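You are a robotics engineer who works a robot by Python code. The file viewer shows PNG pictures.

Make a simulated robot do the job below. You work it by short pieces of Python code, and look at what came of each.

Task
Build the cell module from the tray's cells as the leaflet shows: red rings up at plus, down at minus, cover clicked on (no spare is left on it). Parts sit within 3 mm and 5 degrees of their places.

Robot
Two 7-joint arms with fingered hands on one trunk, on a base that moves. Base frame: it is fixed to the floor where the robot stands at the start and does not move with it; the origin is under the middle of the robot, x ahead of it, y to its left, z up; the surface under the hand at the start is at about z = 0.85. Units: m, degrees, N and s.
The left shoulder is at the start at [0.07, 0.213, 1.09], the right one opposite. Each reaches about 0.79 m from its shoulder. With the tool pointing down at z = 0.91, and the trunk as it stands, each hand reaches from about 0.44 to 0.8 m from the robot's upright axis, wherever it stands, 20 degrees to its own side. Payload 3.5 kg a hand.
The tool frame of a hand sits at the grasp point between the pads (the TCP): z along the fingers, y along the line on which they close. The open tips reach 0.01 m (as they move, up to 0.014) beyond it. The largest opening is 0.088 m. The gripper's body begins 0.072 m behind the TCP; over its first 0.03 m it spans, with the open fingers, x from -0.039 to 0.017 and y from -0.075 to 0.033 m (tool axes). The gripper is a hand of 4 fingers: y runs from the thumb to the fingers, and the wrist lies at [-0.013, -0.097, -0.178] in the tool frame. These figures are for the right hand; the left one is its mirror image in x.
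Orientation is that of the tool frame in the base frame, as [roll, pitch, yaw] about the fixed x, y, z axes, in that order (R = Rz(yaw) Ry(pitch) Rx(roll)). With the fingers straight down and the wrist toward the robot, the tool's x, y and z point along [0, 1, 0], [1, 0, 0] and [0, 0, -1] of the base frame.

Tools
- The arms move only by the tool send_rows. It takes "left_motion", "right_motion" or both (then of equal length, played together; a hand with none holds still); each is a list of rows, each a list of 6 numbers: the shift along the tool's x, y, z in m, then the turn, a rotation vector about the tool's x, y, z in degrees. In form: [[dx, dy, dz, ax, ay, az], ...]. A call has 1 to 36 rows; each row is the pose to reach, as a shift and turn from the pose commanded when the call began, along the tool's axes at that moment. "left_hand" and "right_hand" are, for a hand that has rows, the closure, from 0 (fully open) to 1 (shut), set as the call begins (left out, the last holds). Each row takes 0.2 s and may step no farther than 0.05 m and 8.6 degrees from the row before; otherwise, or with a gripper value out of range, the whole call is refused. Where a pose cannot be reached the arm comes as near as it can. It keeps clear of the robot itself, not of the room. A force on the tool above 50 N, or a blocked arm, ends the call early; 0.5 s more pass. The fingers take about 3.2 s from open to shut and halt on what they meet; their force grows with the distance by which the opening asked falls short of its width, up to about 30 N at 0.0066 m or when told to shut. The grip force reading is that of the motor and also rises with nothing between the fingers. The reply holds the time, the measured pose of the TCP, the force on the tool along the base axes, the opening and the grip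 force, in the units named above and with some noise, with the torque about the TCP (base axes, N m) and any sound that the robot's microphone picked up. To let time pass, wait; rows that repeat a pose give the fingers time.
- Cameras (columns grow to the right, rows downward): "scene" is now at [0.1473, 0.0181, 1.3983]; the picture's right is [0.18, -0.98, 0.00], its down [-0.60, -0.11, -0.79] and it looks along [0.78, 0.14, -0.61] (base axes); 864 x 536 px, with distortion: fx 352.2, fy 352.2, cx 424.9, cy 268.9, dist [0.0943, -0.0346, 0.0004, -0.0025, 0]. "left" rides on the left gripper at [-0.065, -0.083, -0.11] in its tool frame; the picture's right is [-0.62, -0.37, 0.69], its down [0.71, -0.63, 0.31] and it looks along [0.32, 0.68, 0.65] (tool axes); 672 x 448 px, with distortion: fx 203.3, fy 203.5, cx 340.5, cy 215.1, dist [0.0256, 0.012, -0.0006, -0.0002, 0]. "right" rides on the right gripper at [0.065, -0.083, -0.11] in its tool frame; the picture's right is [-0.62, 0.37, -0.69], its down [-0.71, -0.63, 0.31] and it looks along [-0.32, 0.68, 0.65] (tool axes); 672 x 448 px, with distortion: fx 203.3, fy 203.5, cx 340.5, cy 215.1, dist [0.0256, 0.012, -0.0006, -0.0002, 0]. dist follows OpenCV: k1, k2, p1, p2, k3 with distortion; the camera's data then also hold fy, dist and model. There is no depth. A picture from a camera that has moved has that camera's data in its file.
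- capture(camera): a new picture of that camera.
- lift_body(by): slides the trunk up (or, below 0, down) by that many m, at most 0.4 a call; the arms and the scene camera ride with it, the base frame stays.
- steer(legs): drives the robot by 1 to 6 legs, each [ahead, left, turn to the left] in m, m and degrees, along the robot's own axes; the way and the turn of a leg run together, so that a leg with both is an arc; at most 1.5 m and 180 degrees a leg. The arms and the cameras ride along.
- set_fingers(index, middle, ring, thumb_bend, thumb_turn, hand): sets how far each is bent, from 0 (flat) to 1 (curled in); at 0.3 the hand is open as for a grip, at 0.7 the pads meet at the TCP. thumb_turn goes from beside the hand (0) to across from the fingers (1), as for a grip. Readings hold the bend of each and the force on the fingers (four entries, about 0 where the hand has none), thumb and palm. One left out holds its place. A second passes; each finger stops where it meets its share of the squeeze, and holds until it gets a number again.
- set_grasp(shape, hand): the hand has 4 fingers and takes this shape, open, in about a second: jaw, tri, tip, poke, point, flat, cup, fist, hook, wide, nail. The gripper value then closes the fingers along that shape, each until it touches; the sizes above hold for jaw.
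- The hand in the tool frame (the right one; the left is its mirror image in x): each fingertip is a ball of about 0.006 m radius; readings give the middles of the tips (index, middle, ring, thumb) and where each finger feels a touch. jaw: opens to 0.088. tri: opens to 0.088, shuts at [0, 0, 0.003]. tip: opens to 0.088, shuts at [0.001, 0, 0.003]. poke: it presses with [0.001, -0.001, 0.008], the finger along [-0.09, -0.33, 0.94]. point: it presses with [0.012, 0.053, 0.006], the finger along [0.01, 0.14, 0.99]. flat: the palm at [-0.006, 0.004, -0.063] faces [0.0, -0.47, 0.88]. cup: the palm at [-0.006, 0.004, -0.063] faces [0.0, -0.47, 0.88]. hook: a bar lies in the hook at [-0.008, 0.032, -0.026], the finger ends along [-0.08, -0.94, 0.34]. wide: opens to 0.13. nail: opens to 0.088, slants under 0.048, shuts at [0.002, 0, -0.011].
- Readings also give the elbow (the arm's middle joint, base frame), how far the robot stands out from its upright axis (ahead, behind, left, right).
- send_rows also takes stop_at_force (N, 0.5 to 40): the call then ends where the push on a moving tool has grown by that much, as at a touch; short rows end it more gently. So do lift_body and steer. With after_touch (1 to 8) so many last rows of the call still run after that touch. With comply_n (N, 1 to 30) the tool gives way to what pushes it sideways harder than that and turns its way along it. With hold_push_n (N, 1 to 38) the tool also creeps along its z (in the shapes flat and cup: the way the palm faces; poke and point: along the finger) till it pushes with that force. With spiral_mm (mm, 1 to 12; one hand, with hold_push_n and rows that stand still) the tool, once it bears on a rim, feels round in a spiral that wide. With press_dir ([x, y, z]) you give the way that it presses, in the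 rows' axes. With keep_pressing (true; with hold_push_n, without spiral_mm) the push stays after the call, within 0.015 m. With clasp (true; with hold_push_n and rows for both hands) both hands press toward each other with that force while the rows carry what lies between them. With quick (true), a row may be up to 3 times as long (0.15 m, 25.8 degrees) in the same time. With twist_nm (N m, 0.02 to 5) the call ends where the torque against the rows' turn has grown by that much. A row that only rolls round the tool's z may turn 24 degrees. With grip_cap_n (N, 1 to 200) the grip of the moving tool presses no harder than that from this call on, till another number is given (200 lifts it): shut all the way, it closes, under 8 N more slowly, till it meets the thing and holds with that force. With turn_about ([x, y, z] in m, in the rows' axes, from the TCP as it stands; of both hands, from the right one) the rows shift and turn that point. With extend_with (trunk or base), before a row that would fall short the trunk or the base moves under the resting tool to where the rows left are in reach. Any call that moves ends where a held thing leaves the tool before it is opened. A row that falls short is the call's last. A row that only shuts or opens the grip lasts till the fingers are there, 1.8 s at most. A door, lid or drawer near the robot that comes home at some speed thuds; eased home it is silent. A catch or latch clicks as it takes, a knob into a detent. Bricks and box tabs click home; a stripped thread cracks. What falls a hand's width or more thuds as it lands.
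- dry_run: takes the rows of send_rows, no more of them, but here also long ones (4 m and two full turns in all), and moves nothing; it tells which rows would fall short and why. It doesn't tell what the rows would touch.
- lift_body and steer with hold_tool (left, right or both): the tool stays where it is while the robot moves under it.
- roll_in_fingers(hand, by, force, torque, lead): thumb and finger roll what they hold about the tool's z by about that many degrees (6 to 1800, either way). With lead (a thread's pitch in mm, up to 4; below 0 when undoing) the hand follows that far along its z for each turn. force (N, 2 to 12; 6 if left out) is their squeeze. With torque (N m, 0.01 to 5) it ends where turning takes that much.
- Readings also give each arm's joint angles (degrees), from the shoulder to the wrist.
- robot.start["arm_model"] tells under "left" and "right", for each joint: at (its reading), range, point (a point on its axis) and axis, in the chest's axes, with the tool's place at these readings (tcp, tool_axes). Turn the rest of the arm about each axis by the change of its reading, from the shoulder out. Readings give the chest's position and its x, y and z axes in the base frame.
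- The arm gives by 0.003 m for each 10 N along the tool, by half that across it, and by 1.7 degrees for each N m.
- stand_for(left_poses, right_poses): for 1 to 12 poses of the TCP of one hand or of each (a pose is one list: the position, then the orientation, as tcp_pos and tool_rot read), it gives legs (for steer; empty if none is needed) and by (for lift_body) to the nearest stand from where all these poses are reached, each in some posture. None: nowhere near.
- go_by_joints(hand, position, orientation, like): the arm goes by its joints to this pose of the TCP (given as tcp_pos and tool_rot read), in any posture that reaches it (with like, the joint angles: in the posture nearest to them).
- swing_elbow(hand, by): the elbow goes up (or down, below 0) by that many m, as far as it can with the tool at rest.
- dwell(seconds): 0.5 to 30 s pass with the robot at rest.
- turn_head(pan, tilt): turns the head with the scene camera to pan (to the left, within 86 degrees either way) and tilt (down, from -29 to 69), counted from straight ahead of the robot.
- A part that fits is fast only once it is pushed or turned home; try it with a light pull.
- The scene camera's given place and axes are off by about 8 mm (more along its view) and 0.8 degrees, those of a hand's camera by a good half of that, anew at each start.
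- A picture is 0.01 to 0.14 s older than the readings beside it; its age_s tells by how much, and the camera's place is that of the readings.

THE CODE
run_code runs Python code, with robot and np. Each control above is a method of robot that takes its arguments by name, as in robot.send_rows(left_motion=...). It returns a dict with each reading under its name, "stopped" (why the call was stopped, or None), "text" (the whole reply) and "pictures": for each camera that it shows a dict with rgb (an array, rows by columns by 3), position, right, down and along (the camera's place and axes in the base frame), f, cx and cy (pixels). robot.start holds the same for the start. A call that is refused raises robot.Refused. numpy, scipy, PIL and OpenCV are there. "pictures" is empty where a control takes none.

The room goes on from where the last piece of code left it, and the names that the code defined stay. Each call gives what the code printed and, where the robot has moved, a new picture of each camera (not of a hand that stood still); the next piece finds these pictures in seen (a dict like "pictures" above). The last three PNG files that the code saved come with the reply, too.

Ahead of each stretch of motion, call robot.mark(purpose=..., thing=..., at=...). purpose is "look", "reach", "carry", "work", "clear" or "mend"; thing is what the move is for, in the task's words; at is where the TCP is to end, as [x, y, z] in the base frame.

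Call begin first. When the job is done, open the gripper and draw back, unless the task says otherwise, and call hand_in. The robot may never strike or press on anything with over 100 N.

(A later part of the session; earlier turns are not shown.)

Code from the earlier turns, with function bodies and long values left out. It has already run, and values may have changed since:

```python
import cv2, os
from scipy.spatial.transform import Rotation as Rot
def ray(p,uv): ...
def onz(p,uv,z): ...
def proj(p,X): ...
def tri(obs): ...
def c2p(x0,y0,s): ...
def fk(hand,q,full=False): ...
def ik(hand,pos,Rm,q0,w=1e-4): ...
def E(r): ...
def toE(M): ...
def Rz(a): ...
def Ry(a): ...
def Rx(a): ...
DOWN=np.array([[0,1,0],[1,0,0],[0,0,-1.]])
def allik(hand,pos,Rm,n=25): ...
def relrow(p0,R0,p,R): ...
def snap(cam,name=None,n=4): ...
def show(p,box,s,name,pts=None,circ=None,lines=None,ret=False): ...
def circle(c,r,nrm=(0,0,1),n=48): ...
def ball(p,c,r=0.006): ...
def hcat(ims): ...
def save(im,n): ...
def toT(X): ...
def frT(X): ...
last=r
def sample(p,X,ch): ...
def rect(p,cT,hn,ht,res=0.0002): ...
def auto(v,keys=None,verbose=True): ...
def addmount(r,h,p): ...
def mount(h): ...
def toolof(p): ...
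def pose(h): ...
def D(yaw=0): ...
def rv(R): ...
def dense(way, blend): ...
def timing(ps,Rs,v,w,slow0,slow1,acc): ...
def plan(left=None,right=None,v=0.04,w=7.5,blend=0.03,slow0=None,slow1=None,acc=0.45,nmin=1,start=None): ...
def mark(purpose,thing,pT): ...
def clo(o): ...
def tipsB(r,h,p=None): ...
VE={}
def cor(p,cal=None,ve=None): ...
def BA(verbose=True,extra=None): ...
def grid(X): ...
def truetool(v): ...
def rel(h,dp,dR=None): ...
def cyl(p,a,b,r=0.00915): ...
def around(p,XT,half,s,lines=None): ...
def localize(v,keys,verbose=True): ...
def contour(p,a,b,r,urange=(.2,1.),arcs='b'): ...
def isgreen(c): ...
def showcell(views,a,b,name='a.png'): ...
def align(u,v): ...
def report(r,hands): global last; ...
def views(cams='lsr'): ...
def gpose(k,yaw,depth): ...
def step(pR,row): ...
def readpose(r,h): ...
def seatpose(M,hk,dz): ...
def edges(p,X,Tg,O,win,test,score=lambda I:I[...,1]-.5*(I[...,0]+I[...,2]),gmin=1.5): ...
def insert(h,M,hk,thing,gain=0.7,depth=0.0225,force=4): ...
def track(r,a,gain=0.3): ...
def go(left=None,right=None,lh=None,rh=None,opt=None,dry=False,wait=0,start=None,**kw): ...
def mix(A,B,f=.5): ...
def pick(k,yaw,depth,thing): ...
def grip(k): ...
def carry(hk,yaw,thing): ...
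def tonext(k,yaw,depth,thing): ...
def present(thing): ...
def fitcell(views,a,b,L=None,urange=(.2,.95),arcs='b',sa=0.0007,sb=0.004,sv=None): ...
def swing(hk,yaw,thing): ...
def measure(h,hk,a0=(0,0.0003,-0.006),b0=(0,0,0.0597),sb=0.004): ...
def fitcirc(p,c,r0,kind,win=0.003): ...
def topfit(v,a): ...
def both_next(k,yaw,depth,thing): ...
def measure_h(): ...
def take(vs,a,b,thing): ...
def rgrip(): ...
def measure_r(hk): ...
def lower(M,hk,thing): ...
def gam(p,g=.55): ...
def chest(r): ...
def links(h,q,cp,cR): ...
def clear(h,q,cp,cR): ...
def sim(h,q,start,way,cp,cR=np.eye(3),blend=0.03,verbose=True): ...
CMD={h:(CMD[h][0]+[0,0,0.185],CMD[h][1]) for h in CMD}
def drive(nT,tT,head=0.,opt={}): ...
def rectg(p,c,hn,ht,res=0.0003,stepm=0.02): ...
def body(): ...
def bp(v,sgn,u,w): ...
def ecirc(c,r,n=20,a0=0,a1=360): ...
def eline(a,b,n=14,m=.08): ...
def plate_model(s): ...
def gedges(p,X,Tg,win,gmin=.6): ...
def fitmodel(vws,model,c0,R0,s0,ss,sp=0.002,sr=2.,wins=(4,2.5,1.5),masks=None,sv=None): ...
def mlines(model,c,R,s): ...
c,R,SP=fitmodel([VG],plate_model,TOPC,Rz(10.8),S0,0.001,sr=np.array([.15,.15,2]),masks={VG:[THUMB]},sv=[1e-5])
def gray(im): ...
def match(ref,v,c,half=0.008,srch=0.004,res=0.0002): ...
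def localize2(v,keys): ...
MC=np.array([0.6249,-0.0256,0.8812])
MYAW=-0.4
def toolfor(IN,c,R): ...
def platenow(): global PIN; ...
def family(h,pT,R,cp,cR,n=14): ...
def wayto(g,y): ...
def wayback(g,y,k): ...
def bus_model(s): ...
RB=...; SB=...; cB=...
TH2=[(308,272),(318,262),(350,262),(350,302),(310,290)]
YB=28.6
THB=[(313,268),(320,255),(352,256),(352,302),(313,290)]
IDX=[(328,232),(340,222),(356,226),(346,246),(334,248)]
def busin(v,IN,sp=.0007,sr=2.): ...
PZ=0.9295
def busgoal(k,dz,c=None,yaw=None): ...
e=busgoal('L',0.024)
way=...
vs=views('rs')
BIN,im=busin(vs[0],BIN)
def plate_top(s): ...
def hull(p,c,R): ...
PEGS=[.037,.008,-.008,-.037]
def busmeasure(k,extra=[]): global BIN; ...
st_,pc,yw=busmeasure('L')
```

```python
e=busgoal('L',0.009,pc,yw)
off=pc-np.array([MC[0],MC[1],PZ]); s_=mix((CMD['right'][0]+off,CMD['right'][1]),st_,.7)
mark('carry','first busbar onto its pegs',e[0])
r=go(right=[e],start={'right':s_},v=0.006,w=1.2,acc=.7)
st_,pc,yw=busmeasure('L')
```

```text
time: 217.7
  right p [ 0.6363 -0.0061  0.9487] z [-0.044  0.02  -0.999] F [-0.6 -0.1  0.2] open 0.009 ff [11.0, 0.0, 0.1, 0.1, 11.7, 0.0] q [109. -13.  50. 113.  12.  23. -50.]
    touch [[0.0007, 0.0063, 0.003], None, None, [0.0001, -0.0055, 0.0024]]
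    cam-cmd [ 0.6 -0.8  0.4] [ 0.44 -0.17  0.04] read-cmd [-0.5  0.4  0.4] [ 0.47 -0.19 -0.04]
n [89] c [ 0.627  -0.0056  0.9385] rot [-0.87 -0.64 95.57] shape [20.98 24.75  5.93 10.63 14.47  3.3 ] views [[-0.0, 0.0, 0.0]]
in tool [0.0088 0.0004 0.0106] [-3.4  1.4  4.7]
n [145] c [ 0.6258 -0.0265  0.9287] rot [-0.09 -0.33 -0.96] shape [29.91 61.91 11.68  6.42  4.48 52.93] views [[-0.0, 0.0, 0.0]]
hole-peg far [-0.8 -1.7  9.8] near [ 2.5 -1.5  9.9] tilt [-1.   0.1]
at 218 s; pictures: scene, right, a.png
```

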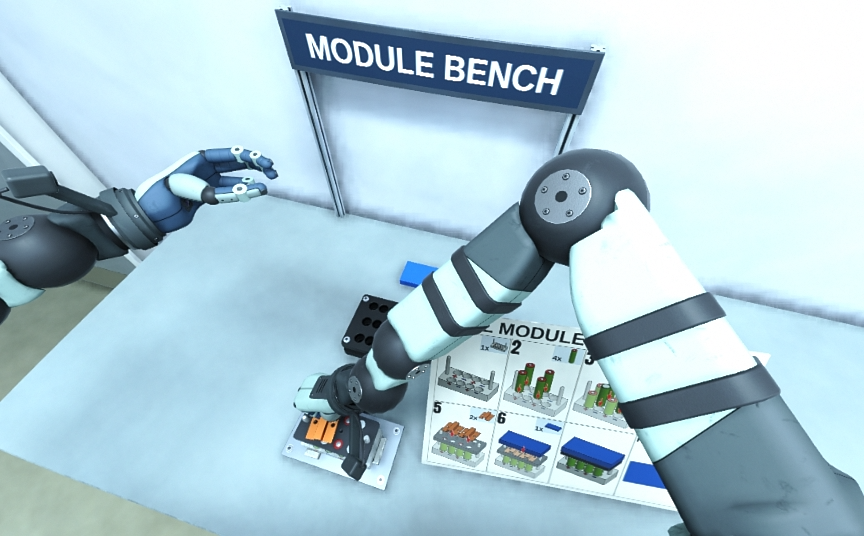

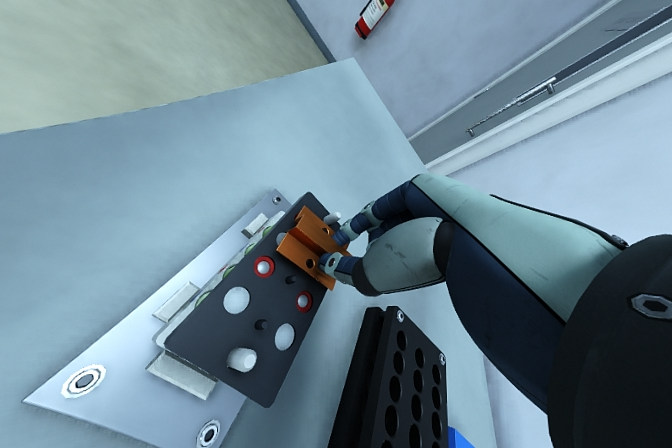

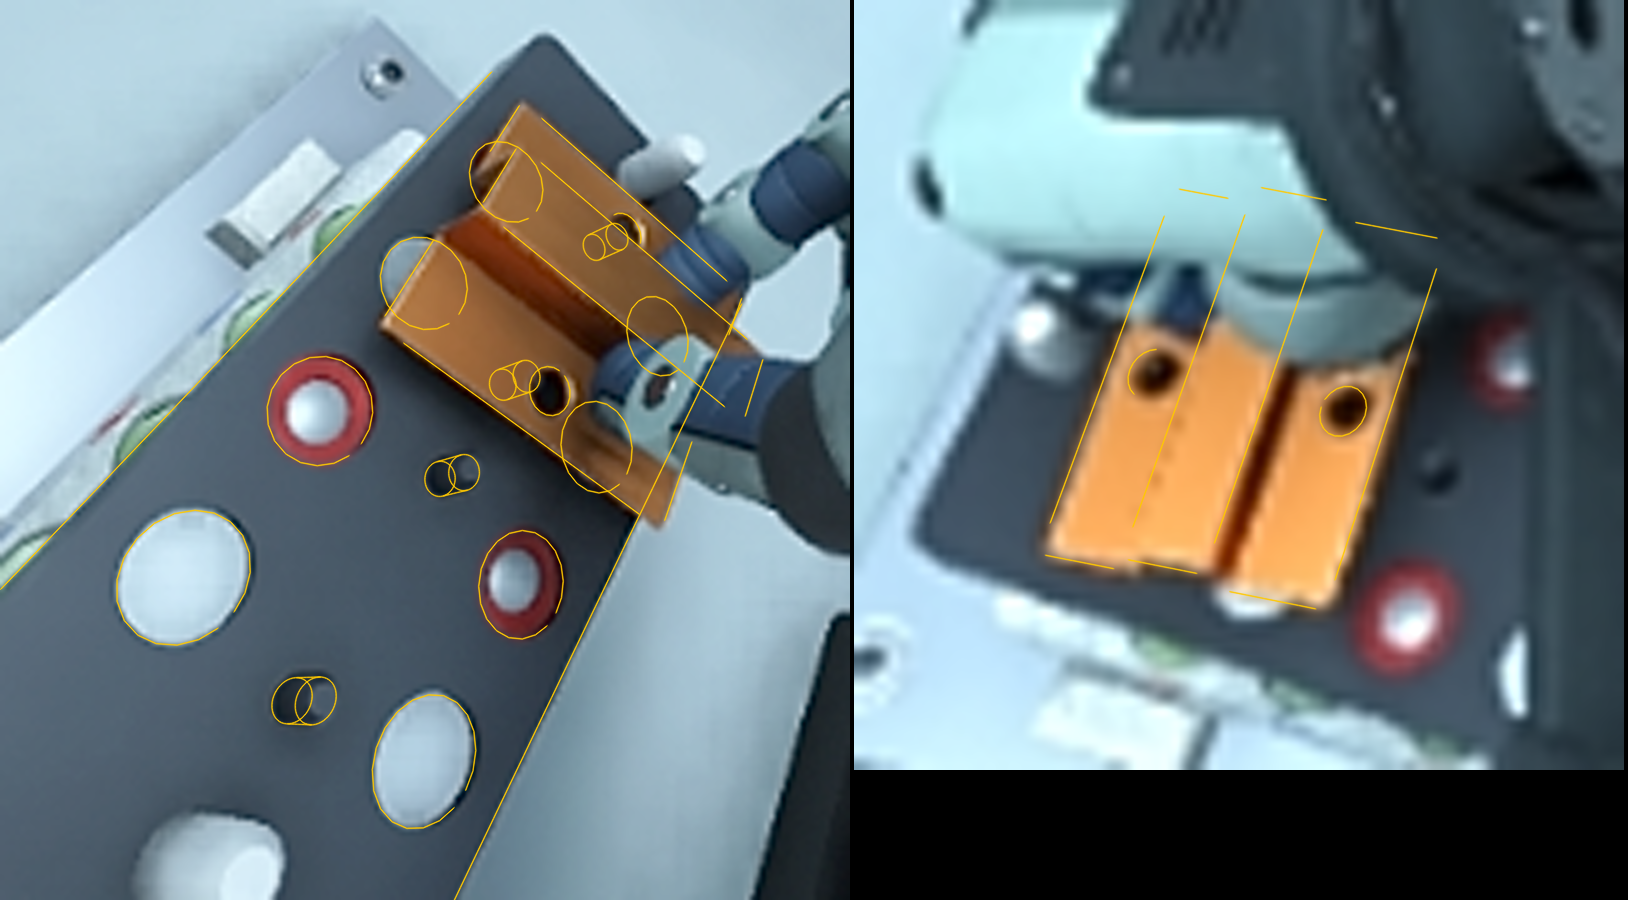

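```python
def busseat(k,thing,extra=[]):
    off=pc-np.array([MC[0],MC[1],PZ]); s_=mix((CMD['right'][0]+off,CMD['right'][1]),st_,.7)
    e1=busgoal(k,0.0078,pc,yw); e2=busgoal(k,-0.0015,pc,yw)
    mark('carry',thing,e2[0]+[0,0,0.0015])
    r=go(right=[e1,e2],start={'right':s_},v=0.003,w=3,acc=.9,blend=0.0004,opt=dict(stop_at_force=3))
    return busmeasure(k,extra)
st_,pc,yw=busseat('L','first busbar onto its pegs')
```

```text
time: 219.7 | stopped in row 7 (right hand): the force on the tool changed by as much as was asked; the commanded pose now lies on the row's line, as far along as the tool got
  right p [ 0.6354 -0.0054  0.9406] z [-0.059  0.02  -0.998] F [-0.4 -0.4  0.6] open 0.0088 ff [11.0, 0.0, 0.0, 0.0, 11.4, 0.0] q [105. -12.  53. 113.  19.  28. -45.]
    touch [[0.001, 0.0068, 0.0036], None, None, [0.0008, -0.0052, 0.0022]]
    cam-cmd [ 0.5 -0.5  0.3] [-0.23 -0.04  0.08] read-cmd [ 0.1 -1.2 -0.3] [-0.18 -0.12 -0.  ]
n [86] c [ 0.6262 -0.0037  0.9303] rot [-0.61 -0.5  89.26] shape [20.98 24.75  5.93 10.63 14.47  3.3 ] views [[-0.0, -0.0, 0.0]]
in tool [0.0087 0.0006 0.0108] [-4.1  1.   4.9]
n [141] c [ 0.6257 -0.0265  0.9289] rot [-0.12 -0.4  -0.99] shape [29.88 61.96 11.63  6.45  4.48 52.93] views [[-0.0, 0.0, 0.0]]
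hole-peg far [0.  0.4 1.5] near [0.1 0.4 1.4] tilt [-0.7  0.1]
at 220 s; pictures: scene, right, a.png
```

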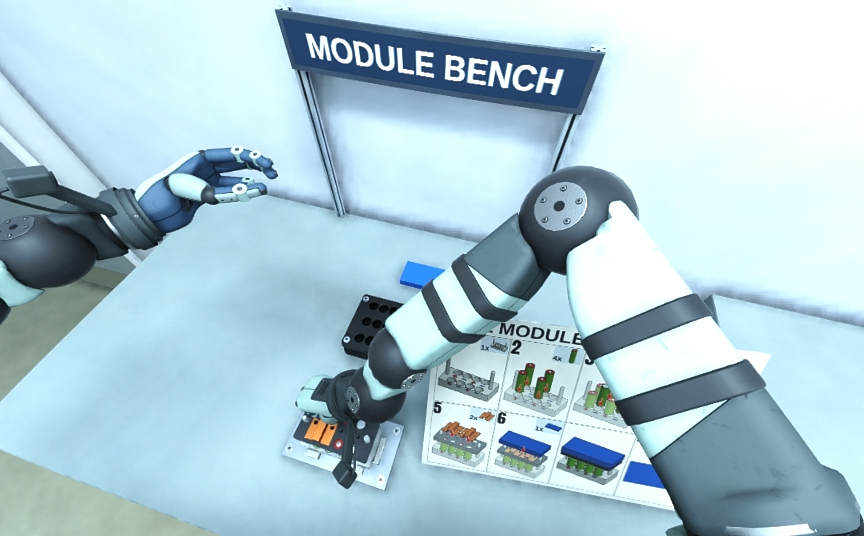

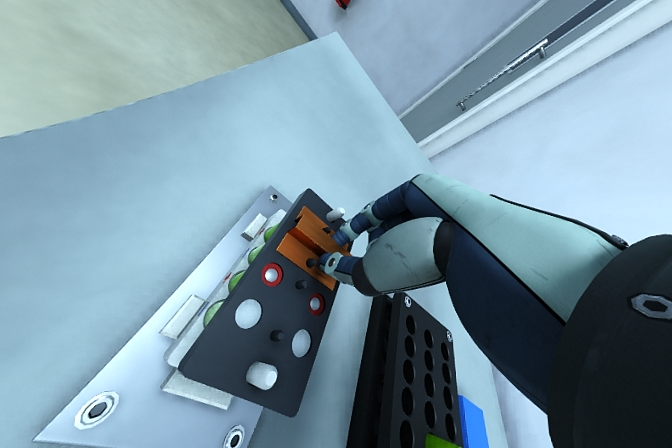

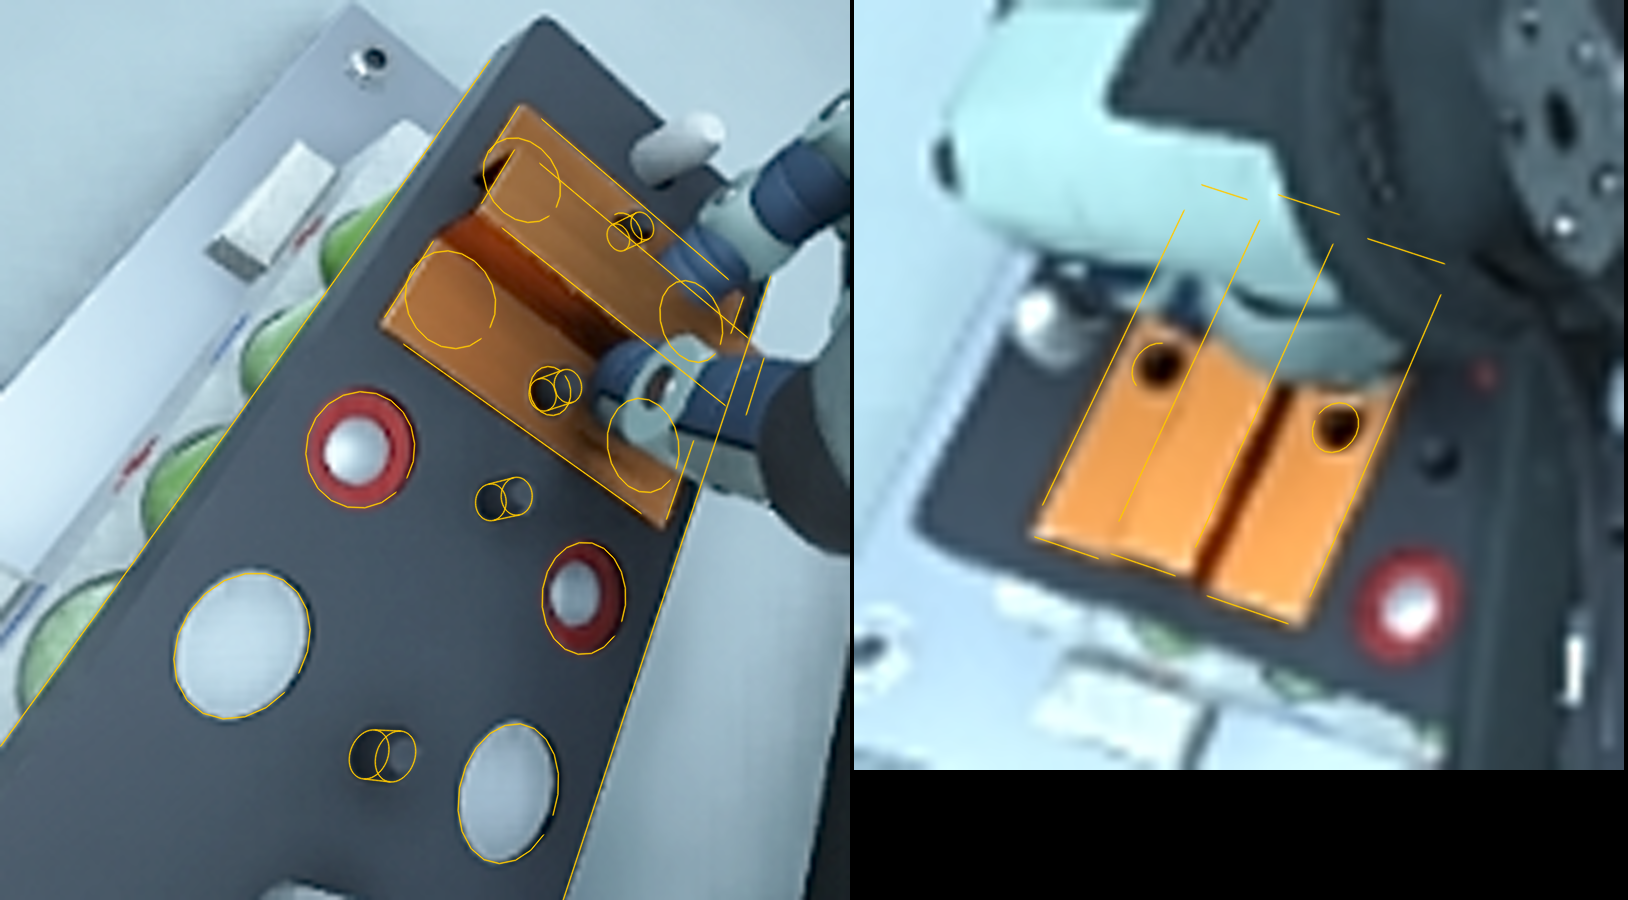

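```python
p0,R0=CMD['right']; gB=cB+[0,0,0.0098]-D(YB)@[0.0112,0,0]
way=[(p0+[0.003,0,0.07],R0),(np.array([0.8,-0.025,1.08]),D(70)),(np.array([0.99,-0.2,1.08]),D(42)),(np.array([1.025,-0.565,0.96]),D(YB)),(gB+[0,0,0.03],D(YB))]
bl=[.03,.08,.08,.06]
q=sim('right',last['right_joint angles'],CMD['right'],way+[(gB,D(YB))],*body(),blend=bl+[.005])
go(right=way,blend=bl,dry=True,wait=2,slow0=(0.015,0.01))
```

```text
right q [108.  75.  18.  86.  -2.  -6. -86.] err 0.0000 worst (np.float64(0.028), 'cam', array([ 0.95 , -0.581,  0.892])) end 0.042 margin (12, 2) elbow [ 0.691 -0.667  1.273]
29 rows: every row is in reach
right fingertips at the last pose, as now bent (base frame): [[1.065, -0.34, 0.888], [1.061, -0.354, 0.94], [1.069, -0.366, 0.946], [1.052, -0.354, 0.889]]
at 220 s; pictures: scene
```

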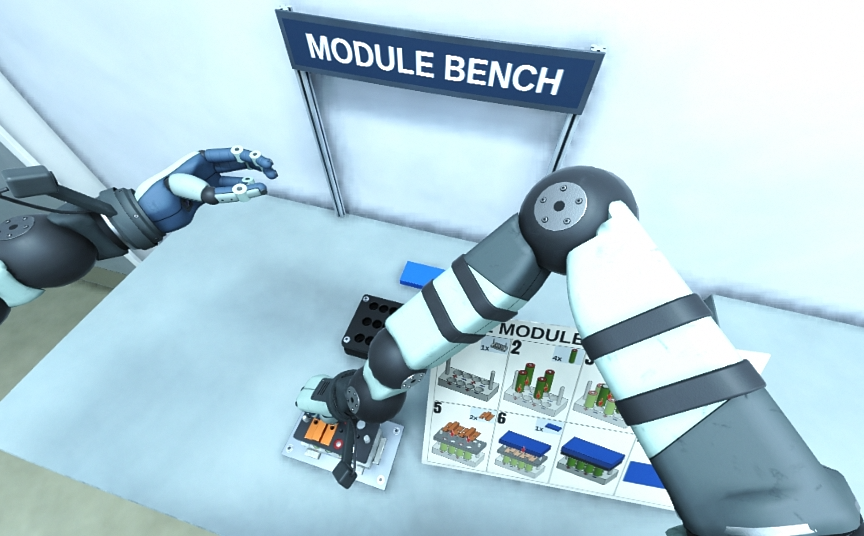

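```python
BUS1=(st_[0]+st_[1]@BIN[0],st_[1]@BIN[1])
mark('reach','second busbar',way[-1][0])
r=go(right=way,blend=bl,rh=clo(0.0195),wait=2,slow0=(0.015,0.01),slow1=(0.05,0.02)); print(clear('right',r['right_joint angles'],*body()))
vs=views('rs'); v=vs[0]
cB2,RB2,_=fitmodel([v],bus_model,cB,RB,SB,1e-5,sp=np.array([.002,.002,.0007]),sr=np.array([.1,.1,2]),wins=(4,2.5,1.5),sv=[1e-5],masks={v:[TH2]})
p=cor(v); save(hcat([show(p,(240,195,360,315),6,'',ret=True,lines=mlines(bus_model,cB2,RB2,SB)),rectg(cor(vs[1]),[MC[0],MC[1],PZ],.05,.075,0.0002)]),'a.png')
```

```text
time: 227.6
  right p [ 0.9504 -0.5821  0.8925] z [-0.     0.006 -1.   ] F [-0.3 -0.2 -0.1] open 0.0204 ff [0.0, 0.0, 0.0, 0.0, 0.0, 0.0] q [123.  81.  13.  91.   8.  -6. -90.]
    cam-cmd [ 0.7 -0.8 -0.3] [0.35 0.03 0.14] read-cmd [-0.7 -1.1 -1.2] [0.45 0.02 0.3 ]
(np.float64(0.025274079984311765), 'cam')
n [109] c [ 0.9443 -0.5712  0.854 ] rot [-0.1   0.04 28.59] shape [20.98 24.75  5.93 10.63 14.47  3.3 ] views [[0.0, -0.0, -0.0]]
at 228 s; pictures: scene, right, a.png
```

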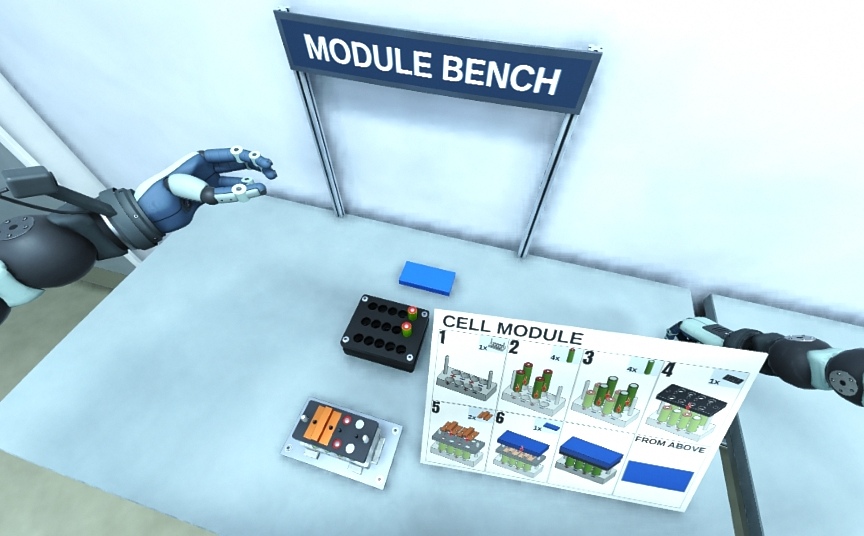

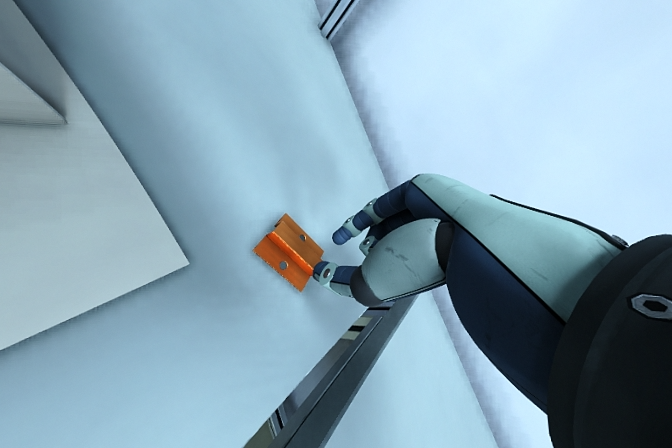

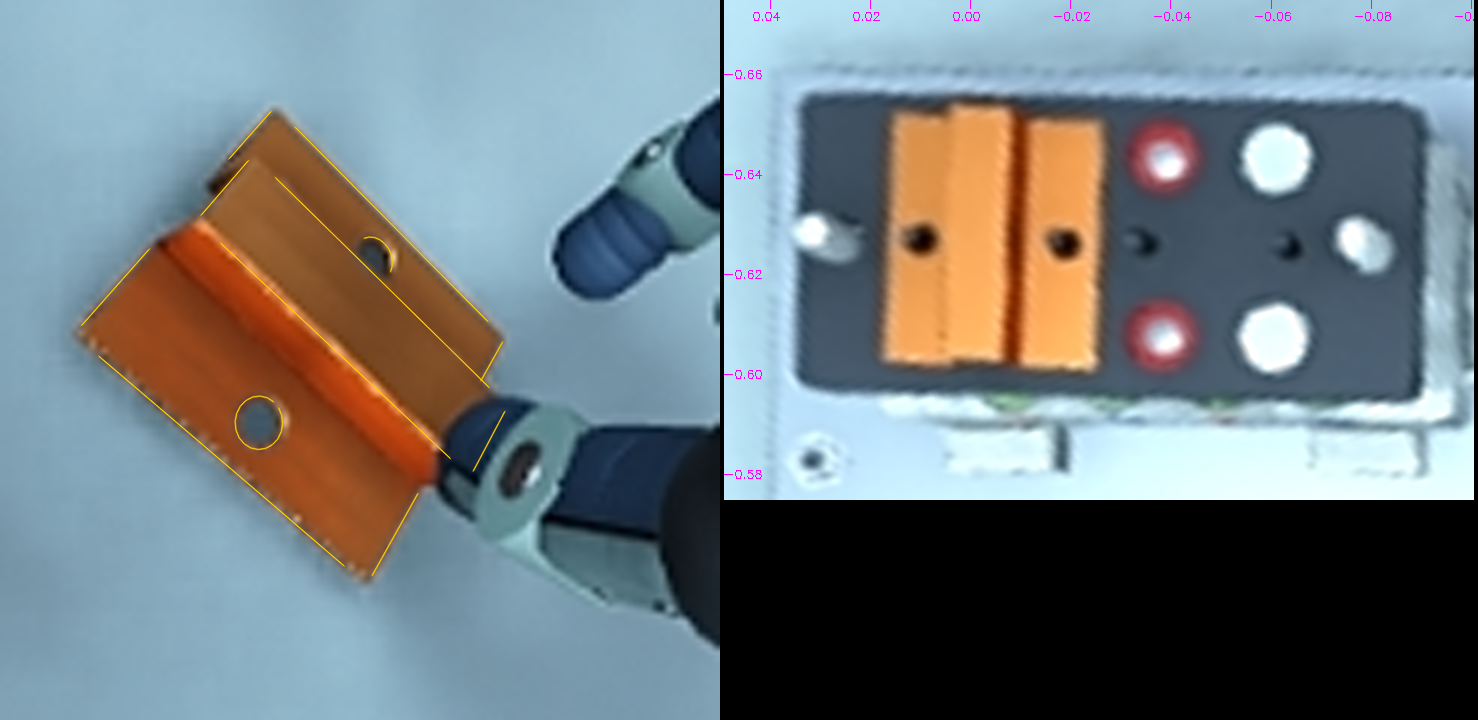

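```python
g=cB2+[0,0,0.0095]-D(YB)@[0.0112,0.0003,0]
mark('reach','second busbar',g)
r=go(right=[(g+[0,0,0.015],D(YB)),(g,D(YB))],start={'right':mix(CMD['right'],truetool(v),.8)},v=0.005,blend=0.005,acc=0.8,opt=dict(stop_at_force=2.5)); print(g)
assert abs(pose('right')[0][2]-g[2])<0.0025
r=robot.send_rows(right_motion=[[0]*6],right_hand=1,grip_cap_n=12); report(r,['right']); print(r['right_fingertips'])
ff=r['right_finger forces']; assert ff[0]>4 and ff[4]>4 and r['right_opening']>0.004
v,=views('r'); BIN,im1=busin(v,(np.array([0.0108,0.0005,0.0098]),DOWN.T),sp=0.001); save(im1,'b.png')
p0,R0=CMD['right']; e=busgoal('R',0.022,yaw=-0.8)
way=[(p0+[0,0,0.03],R0),(np.array([1.025,-0.565,0.96]),D(YB)),(np.array([0.99,-0.2,1.08]),D(42)),(np.array([0.8,-0.025,1.08]),D(70)),(e[0]+[0,0,0.055],e[1]),e]; bl=[.015,.06,.08,.08,.03]
q=sim('right',last['right_joint angles'],CMD['right'],way+[busgoal('R',0)],*body(),blend=bl+[.005])
go(right=way+[busgoal('R',0)],blend=bl+[.005],dry=True)
```

```text
time: 229.6
  right p [ 0.9483 -0.5812  0.8641] z [-0.    -0.001 -1.   ] F [ 0.1 -0.2  0.7] open 0.0204 ff [0.8, 0.0, 0.0, 0.0, 0.1, 0.0] q [110.  75.  16.  88.  -2.  -5. -85.]
    touch [[0.0024, 0.0176, 0.0098], None, None, None]
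    cam-cmd [-0.6 -0.3  0.5] [ 0.1   0.02 -0.07] read-cmd [-0.7 -0.5 -0.3] [ 0.05  0.06 -0.14]
[ 0.9494 -0.5812  0.8635]
time: 231.1
  right p [ 0.9479 -0.5816  0.8641] z [-0.    -0.002 -1.   ] F [0.8 0.  1.1] open 0.0088 ff [11.4, 0.0, 0.1, 0.0, 10.9, 0.0] q [110.  75.  16.  88.  -2.  -5. -85.]
    touch [[0.0031, 0.0049, 0.0043], None, None, [0.0008, -0.0074, 0.0025]]
[[0.003, 0.0075, 0.0033], [-0.0077, -0.0028, -0.0449], [-0.0209, -0.0058, -0.0511], [0.0001, -0.011, 0.0018]]
n [59] c [ 0.9438 -0.5718  0.8539] rot [ 0.02  1.6  29.16] shape [20.98 24.75  5.93 10.63 14.47  3.3 ] views [[-0.0, -0.0, 0.0]]
in tool [0.0105 0.0011 0.0102] [0.5 1.5 0.7]
right q [106.  -7.  50. 121.  16.  33. -53.] err 0.0000 worst (np.float64(0.029), 'cam', array([ 0.954, -0.58 ,  0.897])) end 0.059 margin (16, 2) elbow [ 0.781 -0.288  1.336]
27 rows: every row is in reach
right fingertips at the last pose, as now bent (base frame): [[0.625, 0.105, 0.936], [0.637, 0.095, 0.984], [0.651, 0.095, 0.99], [0.632, 0.087, 0.937]]
at 231 s; pictures: scene, right, b.png
```

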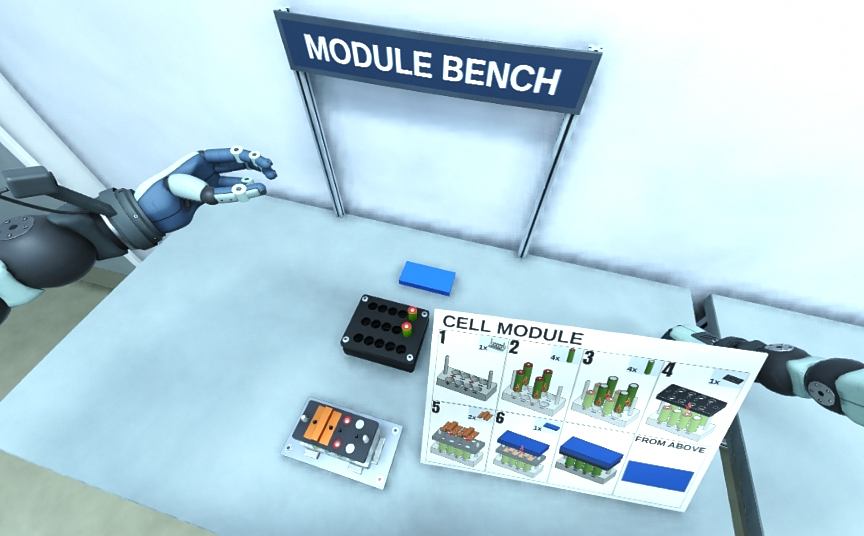

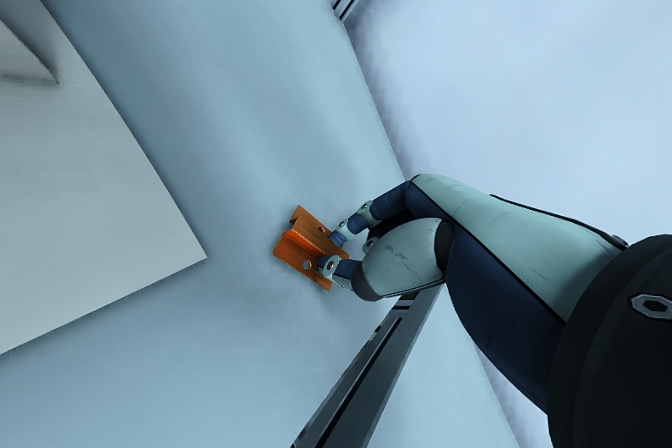

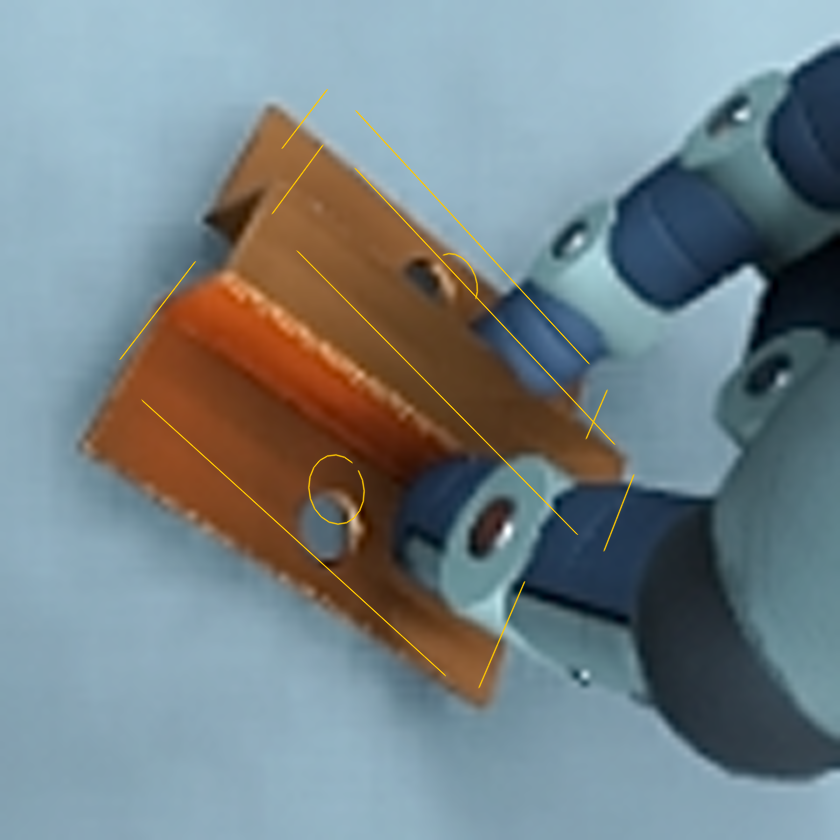

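```python
import io,contextlib
def busin(v,IN,sp=.0007,sr=2.):
    pp,Rr_=truetool(v); best=None
    for dy in (0,-5,5):
        Rd=Rot.from_rotvec([0,0,-np.radians(dy)]).as_matrix(); keep=VE.get(v)
        with contextlib.redirect_stdout(io.StringIO()):
            c,R,_=fitmodel([v],bus_model,pp+Rr_@Rd@IN[0],Rr_@Rd@IN[1],SB,1e-5,sp=sp,sr=sr,wins=(3,2,1.5),sv=[1e-5],masks={v:[THB,IDX]})
        El=bus_model(SB); X=frT(c+np.vstack([e[0] for e in El])@R.T); e_,n_,ok=gedges(cor(v),X,frT(np.vstack([e[1] for e in El])@R.T),1.5)
        sc=(ok&(np.abs(((proj(cor(v),X)-e_)*n_).sum(1))<.5)).sum()
        if best is None or sc>best[0]+2: best=(sc,c,R)
    sc,c,R=best; IN=(Rr_.T@(c-pp),Rr_.T@R); print('score',sc,'in tool',IN[0],np.round(rv(DOWN@IN[1]),1))
    return IN,show(gam(cor(v),.8),(260,190,380,310),7,'',ret=True,lines=mlines(bus_model,c,R,SB))
BIN,im1=busin(v,(np.array([0.0118,-0.0025,0.0102]),DOWN.T@Rz(7)),sp=0.001)
mark('carry','second busbar to its pegs',p0+[0,0,0.028])
r=go(right=[(p0+[0,0,0.028],R0)],v=0.012,slow0=(0.008,0.006),opt=dict(grip_cap_n=10)); print(r['right_fingertips'])
v,=views('r'); BIN,im2=busin(v,BIN); save(hcat([im1,im2]),'a.png')
```

```text
score 84 in tool [ 0.0118 -0.003   0.0094] [-0.5  3.   8.1]
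time: 232.4
  right p [ 0.9497 -0.5817  0.8896] z [-0.003 -0.002 -1.   ] F [-0.1 -0.3 -0.8] open 0.0074 ff [8.5, 0.0, 0.0, 0.0, 8.6, 0.0] q [124.  80.  12.  91.   8.  -5. -90.]
    touch [[0.0017, 0.0057, 0.0026], None, None, [0.0014, -0.0072, 0.0022]]
    cam-cmd [ 1.  -0.7 -2. ] [ 0.06  0.17 -0.06] read-cmd [-0.3 -1.2 -1.7] [-0.02  0.13 -0.21]
[[0.0003, 0.0076, 0.0037], [-0.007, -0.0023, -0.0487], [-0.0216, -0.0037, -0.0555], [0.0015, -0.0111, 0.0019]]
score 71 in tool [ 0.0114 -0.0011  0.0097] [-1.9  3.4 -3.4]
at 232 s; pictures: scene, right, a.png
```

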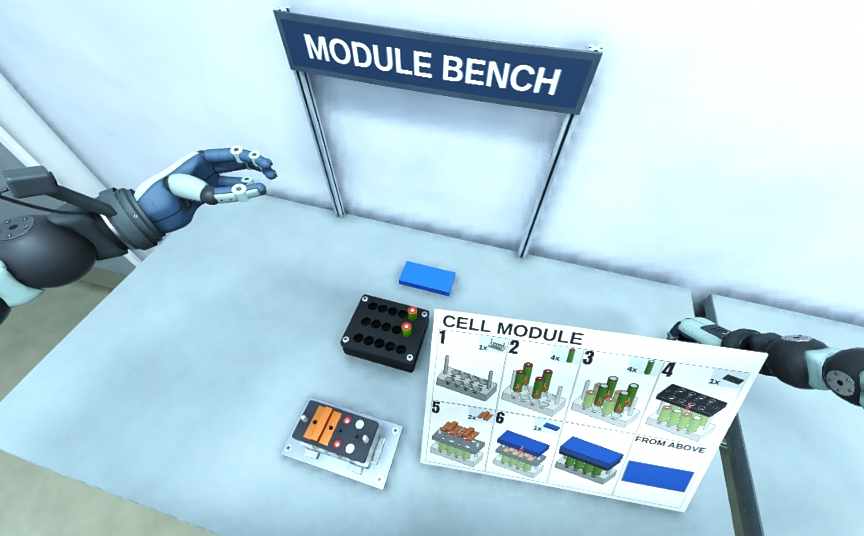

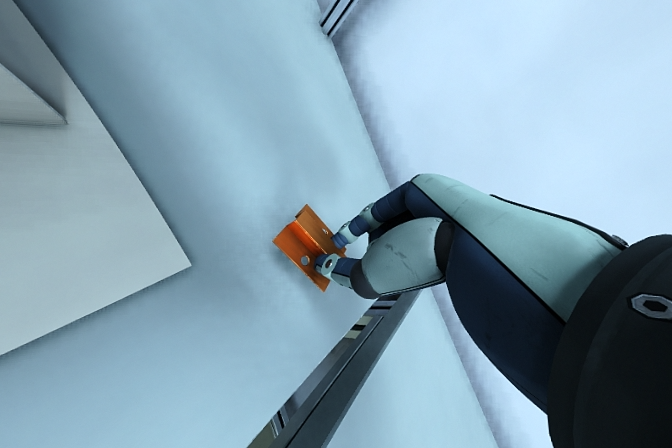

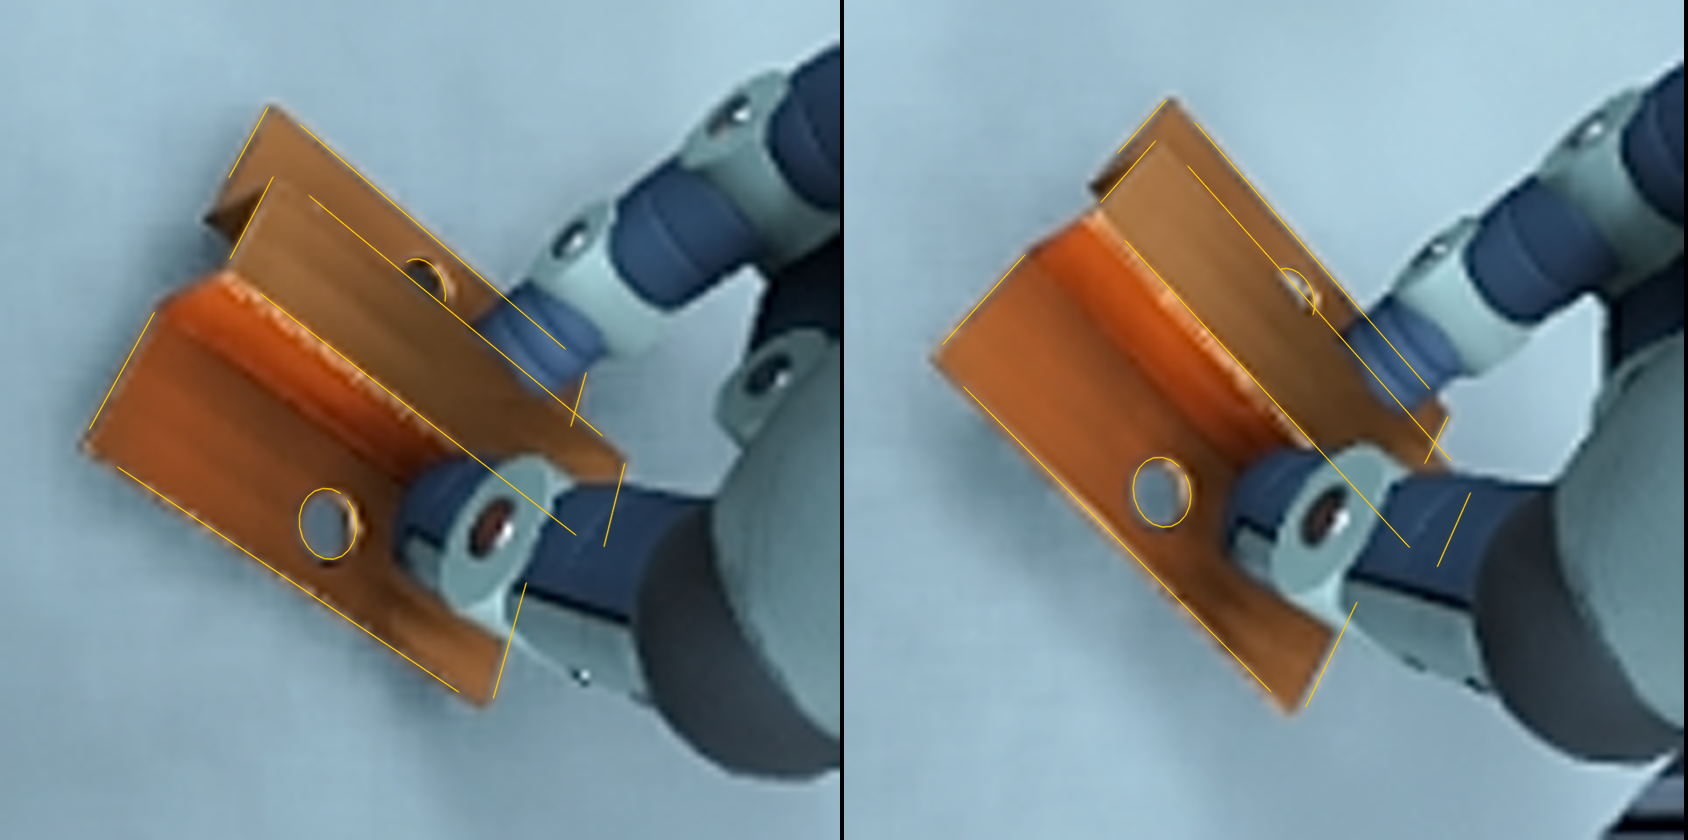

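```python
BIN0=BIN; BIN=(np.array([0.0112,-0.0015,0.0099]),DOWN.T@Rot.from_rotvec(np.radians([-2.5,3,0])).as_matrix())
e=busgoal('R',0.020,yaw=-0.8); BIN=BIN0
way=[(np.array([1.025,-0.565,0.96]),D(YB)),(np.array([0.99,-0.2,1.08]),D(42)),(np.array([0.8,-0.025,1.08]),D(70)),(e[0]+[0,0,0.055],e[1]),e]; bl=[.06,.08,.08,.03]
q=sim('right',last['right_joint angles'],CMD['right'],way,*body(),blend=bl)
mark('carry','second busbar to its pegs',e[0])
r=go(right=way,blend=bl,slow1=(0.025,0.012)); print(r['right_fingertips'])
st_,pc,yw=busmeasure('R',[BUS1])
```

```text
right q [107.  -3.  51. 122.  14.  29. -54.] err 0.0000 worst (np.float64(0.027), 'cam', array([ 0.949, -0.581,  0.891])) end 0.065 margin (18, 4) elbow [ 0.788 -0.307  1.343]
time: 238.8
  right p [ 0.6355 -0.0461  0.9581] z [-0.044  0.046 -0.998] F [ 0.6 -0.6  0.3] open 0.0082 ff [8.9, 0.0, 0.0, 0.1, 9.2, 0.1] q [107.  -3.  51. 123.  15.  30. -54.]
    touch [[0.001, 0.0052, 0.0025], None, None, [-0.0004, -0.0073, 0.002]]
    cam-cmd [-0.7  1.2 -1.9] [-0.39  0.06 -0.11] read-cmd [-0.4 -0.5 -2.8] [-0.3  -0.09 -0.15]
[[0.0003, 0.0076, 0.0037], [-0.007, -0.0023, -0.0487], [-0.0215, -0.0027, -0.0549], [0.0002, -0.011, 0.0018]]
score 84 in tool [ 0.0107 -0.0014  0.0103] [-2.6  2.5  0.3]
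n [72] c [ 0.6249 -0.0249  0.929 ] rot [-0.07 -0.05 -1.01] shape [29.75 61.98 11.78  6.68  4.48 52.93] views [[0.0, -0.0, 0.0]]
hole-peg far [-0.2  0.5 19.2] near [-0.   0.5 19.1] tilt [-0.1 -0.1]
at 239 s; pictures: scene, right, a.png
```

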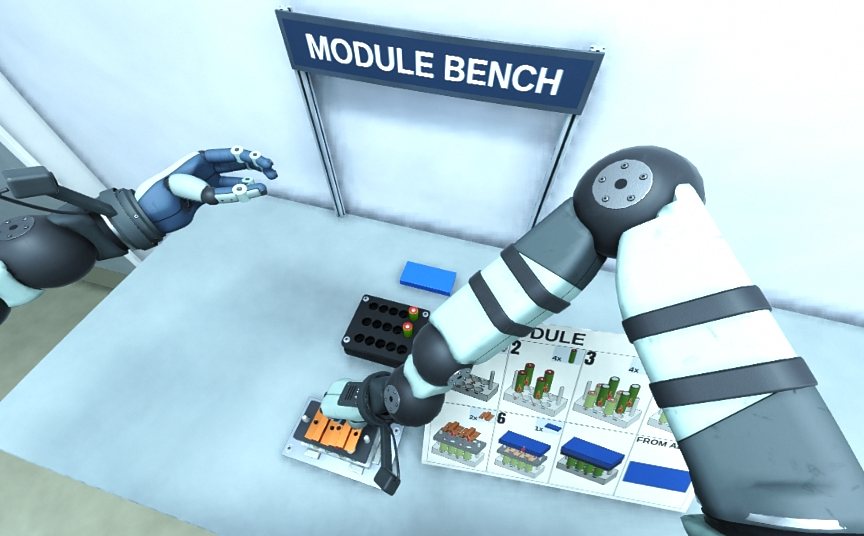

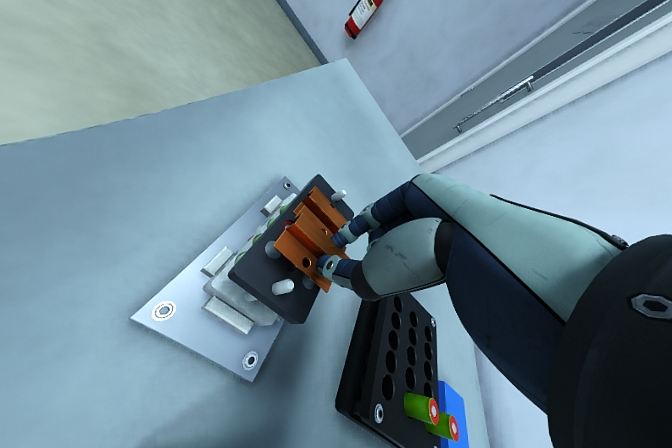

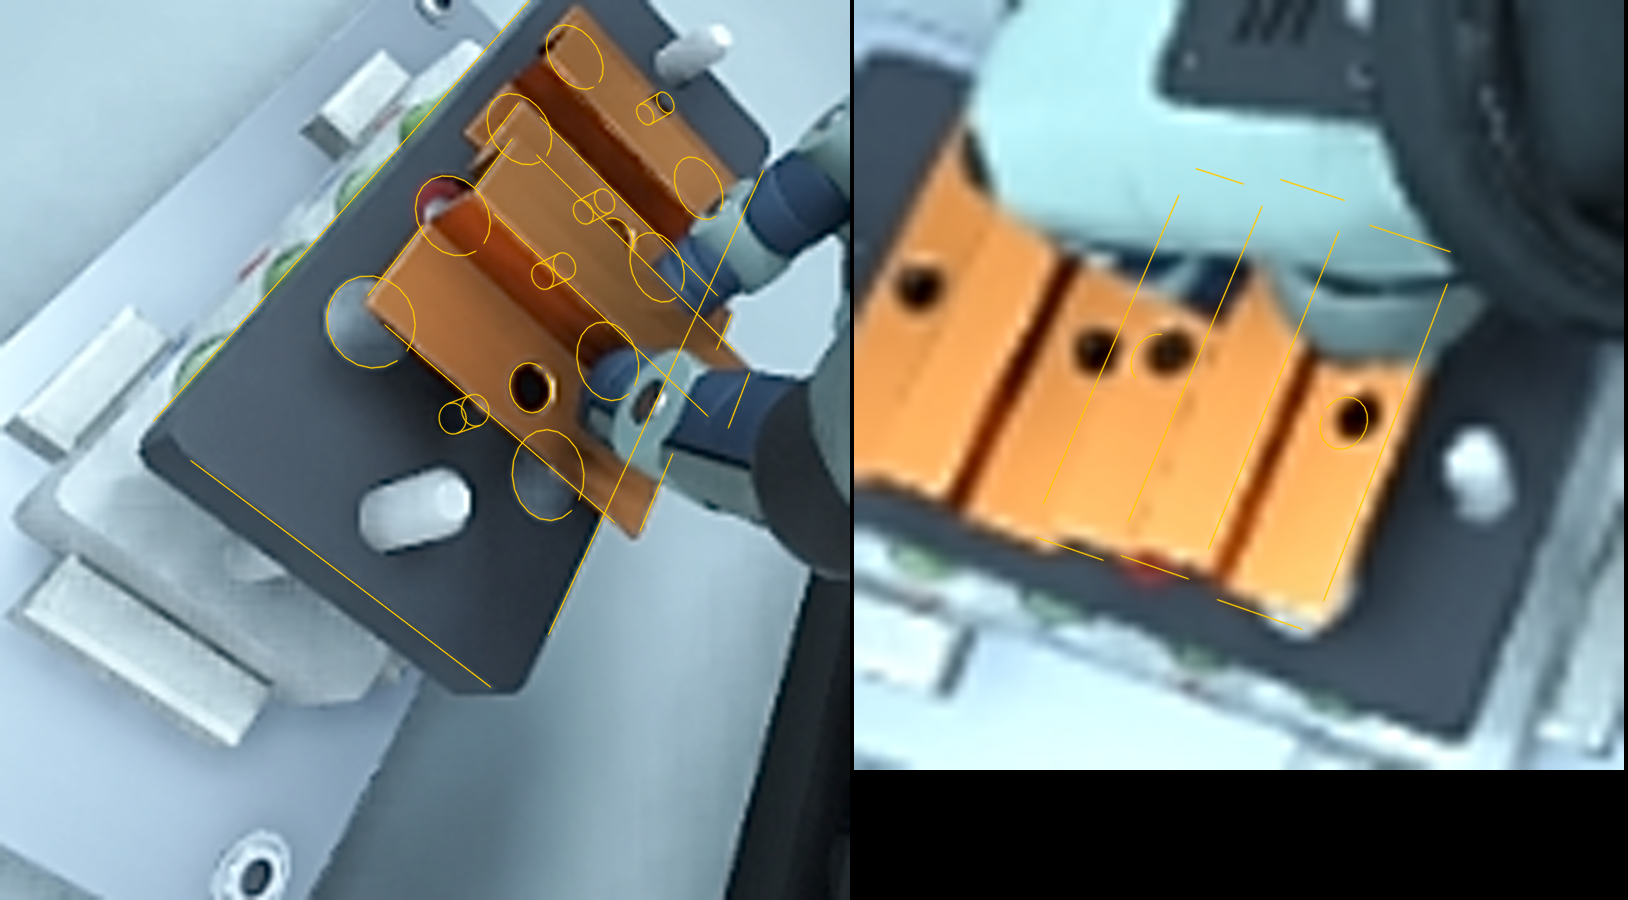

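```python
st_,pc,yw=busseat('R','second busbar onto its pegs',[BUS1])
```

```text
time: 241.2 | stopped in row 8 (right hand): the force on the tool changed by as much as was asked; the commanded pose now lies on the row's line, as far along as the tool got
  right p [ 0.6363 -0.0472  0.9411] z [-0.043  0.046 -0.998] F [ 0.4  0.2 -0.8] open 0.0082 ff [8.8, 0.0, 0.0, 0.0, 9.4, 0.1] q [104.  -4.  49. 121.  13.  31. -57.]
    touch [[0.0013, 0.0043, 0.0029], None, None, [0.0003, -0.0073, 0.0023]]
    cam-cmd [0.3 0.3 0.9] [-0.12 -0.06  0.34] read-cmd [-0.5  1.5 -0.9] [-0.12  0.01  0.3 ]
score 74 in tool [ 0.0105 -0.0012  0.0104] [-3.1  2.5  0.5]
n [48] c [ 0.6253 -0.0257  0.9296] rot [-0.07  0.02 -0.53] shape [29.83 62.21 11.79  6.63  4.48 52.93] views [[-0.0, 0.0, -0.0]]
hole-peg far [0.3 0.4 1.5] near [0.3 0.4 1.4] tilt [-0.6 -0.1]
at 241 s; pictures: scene, right, a.png
```

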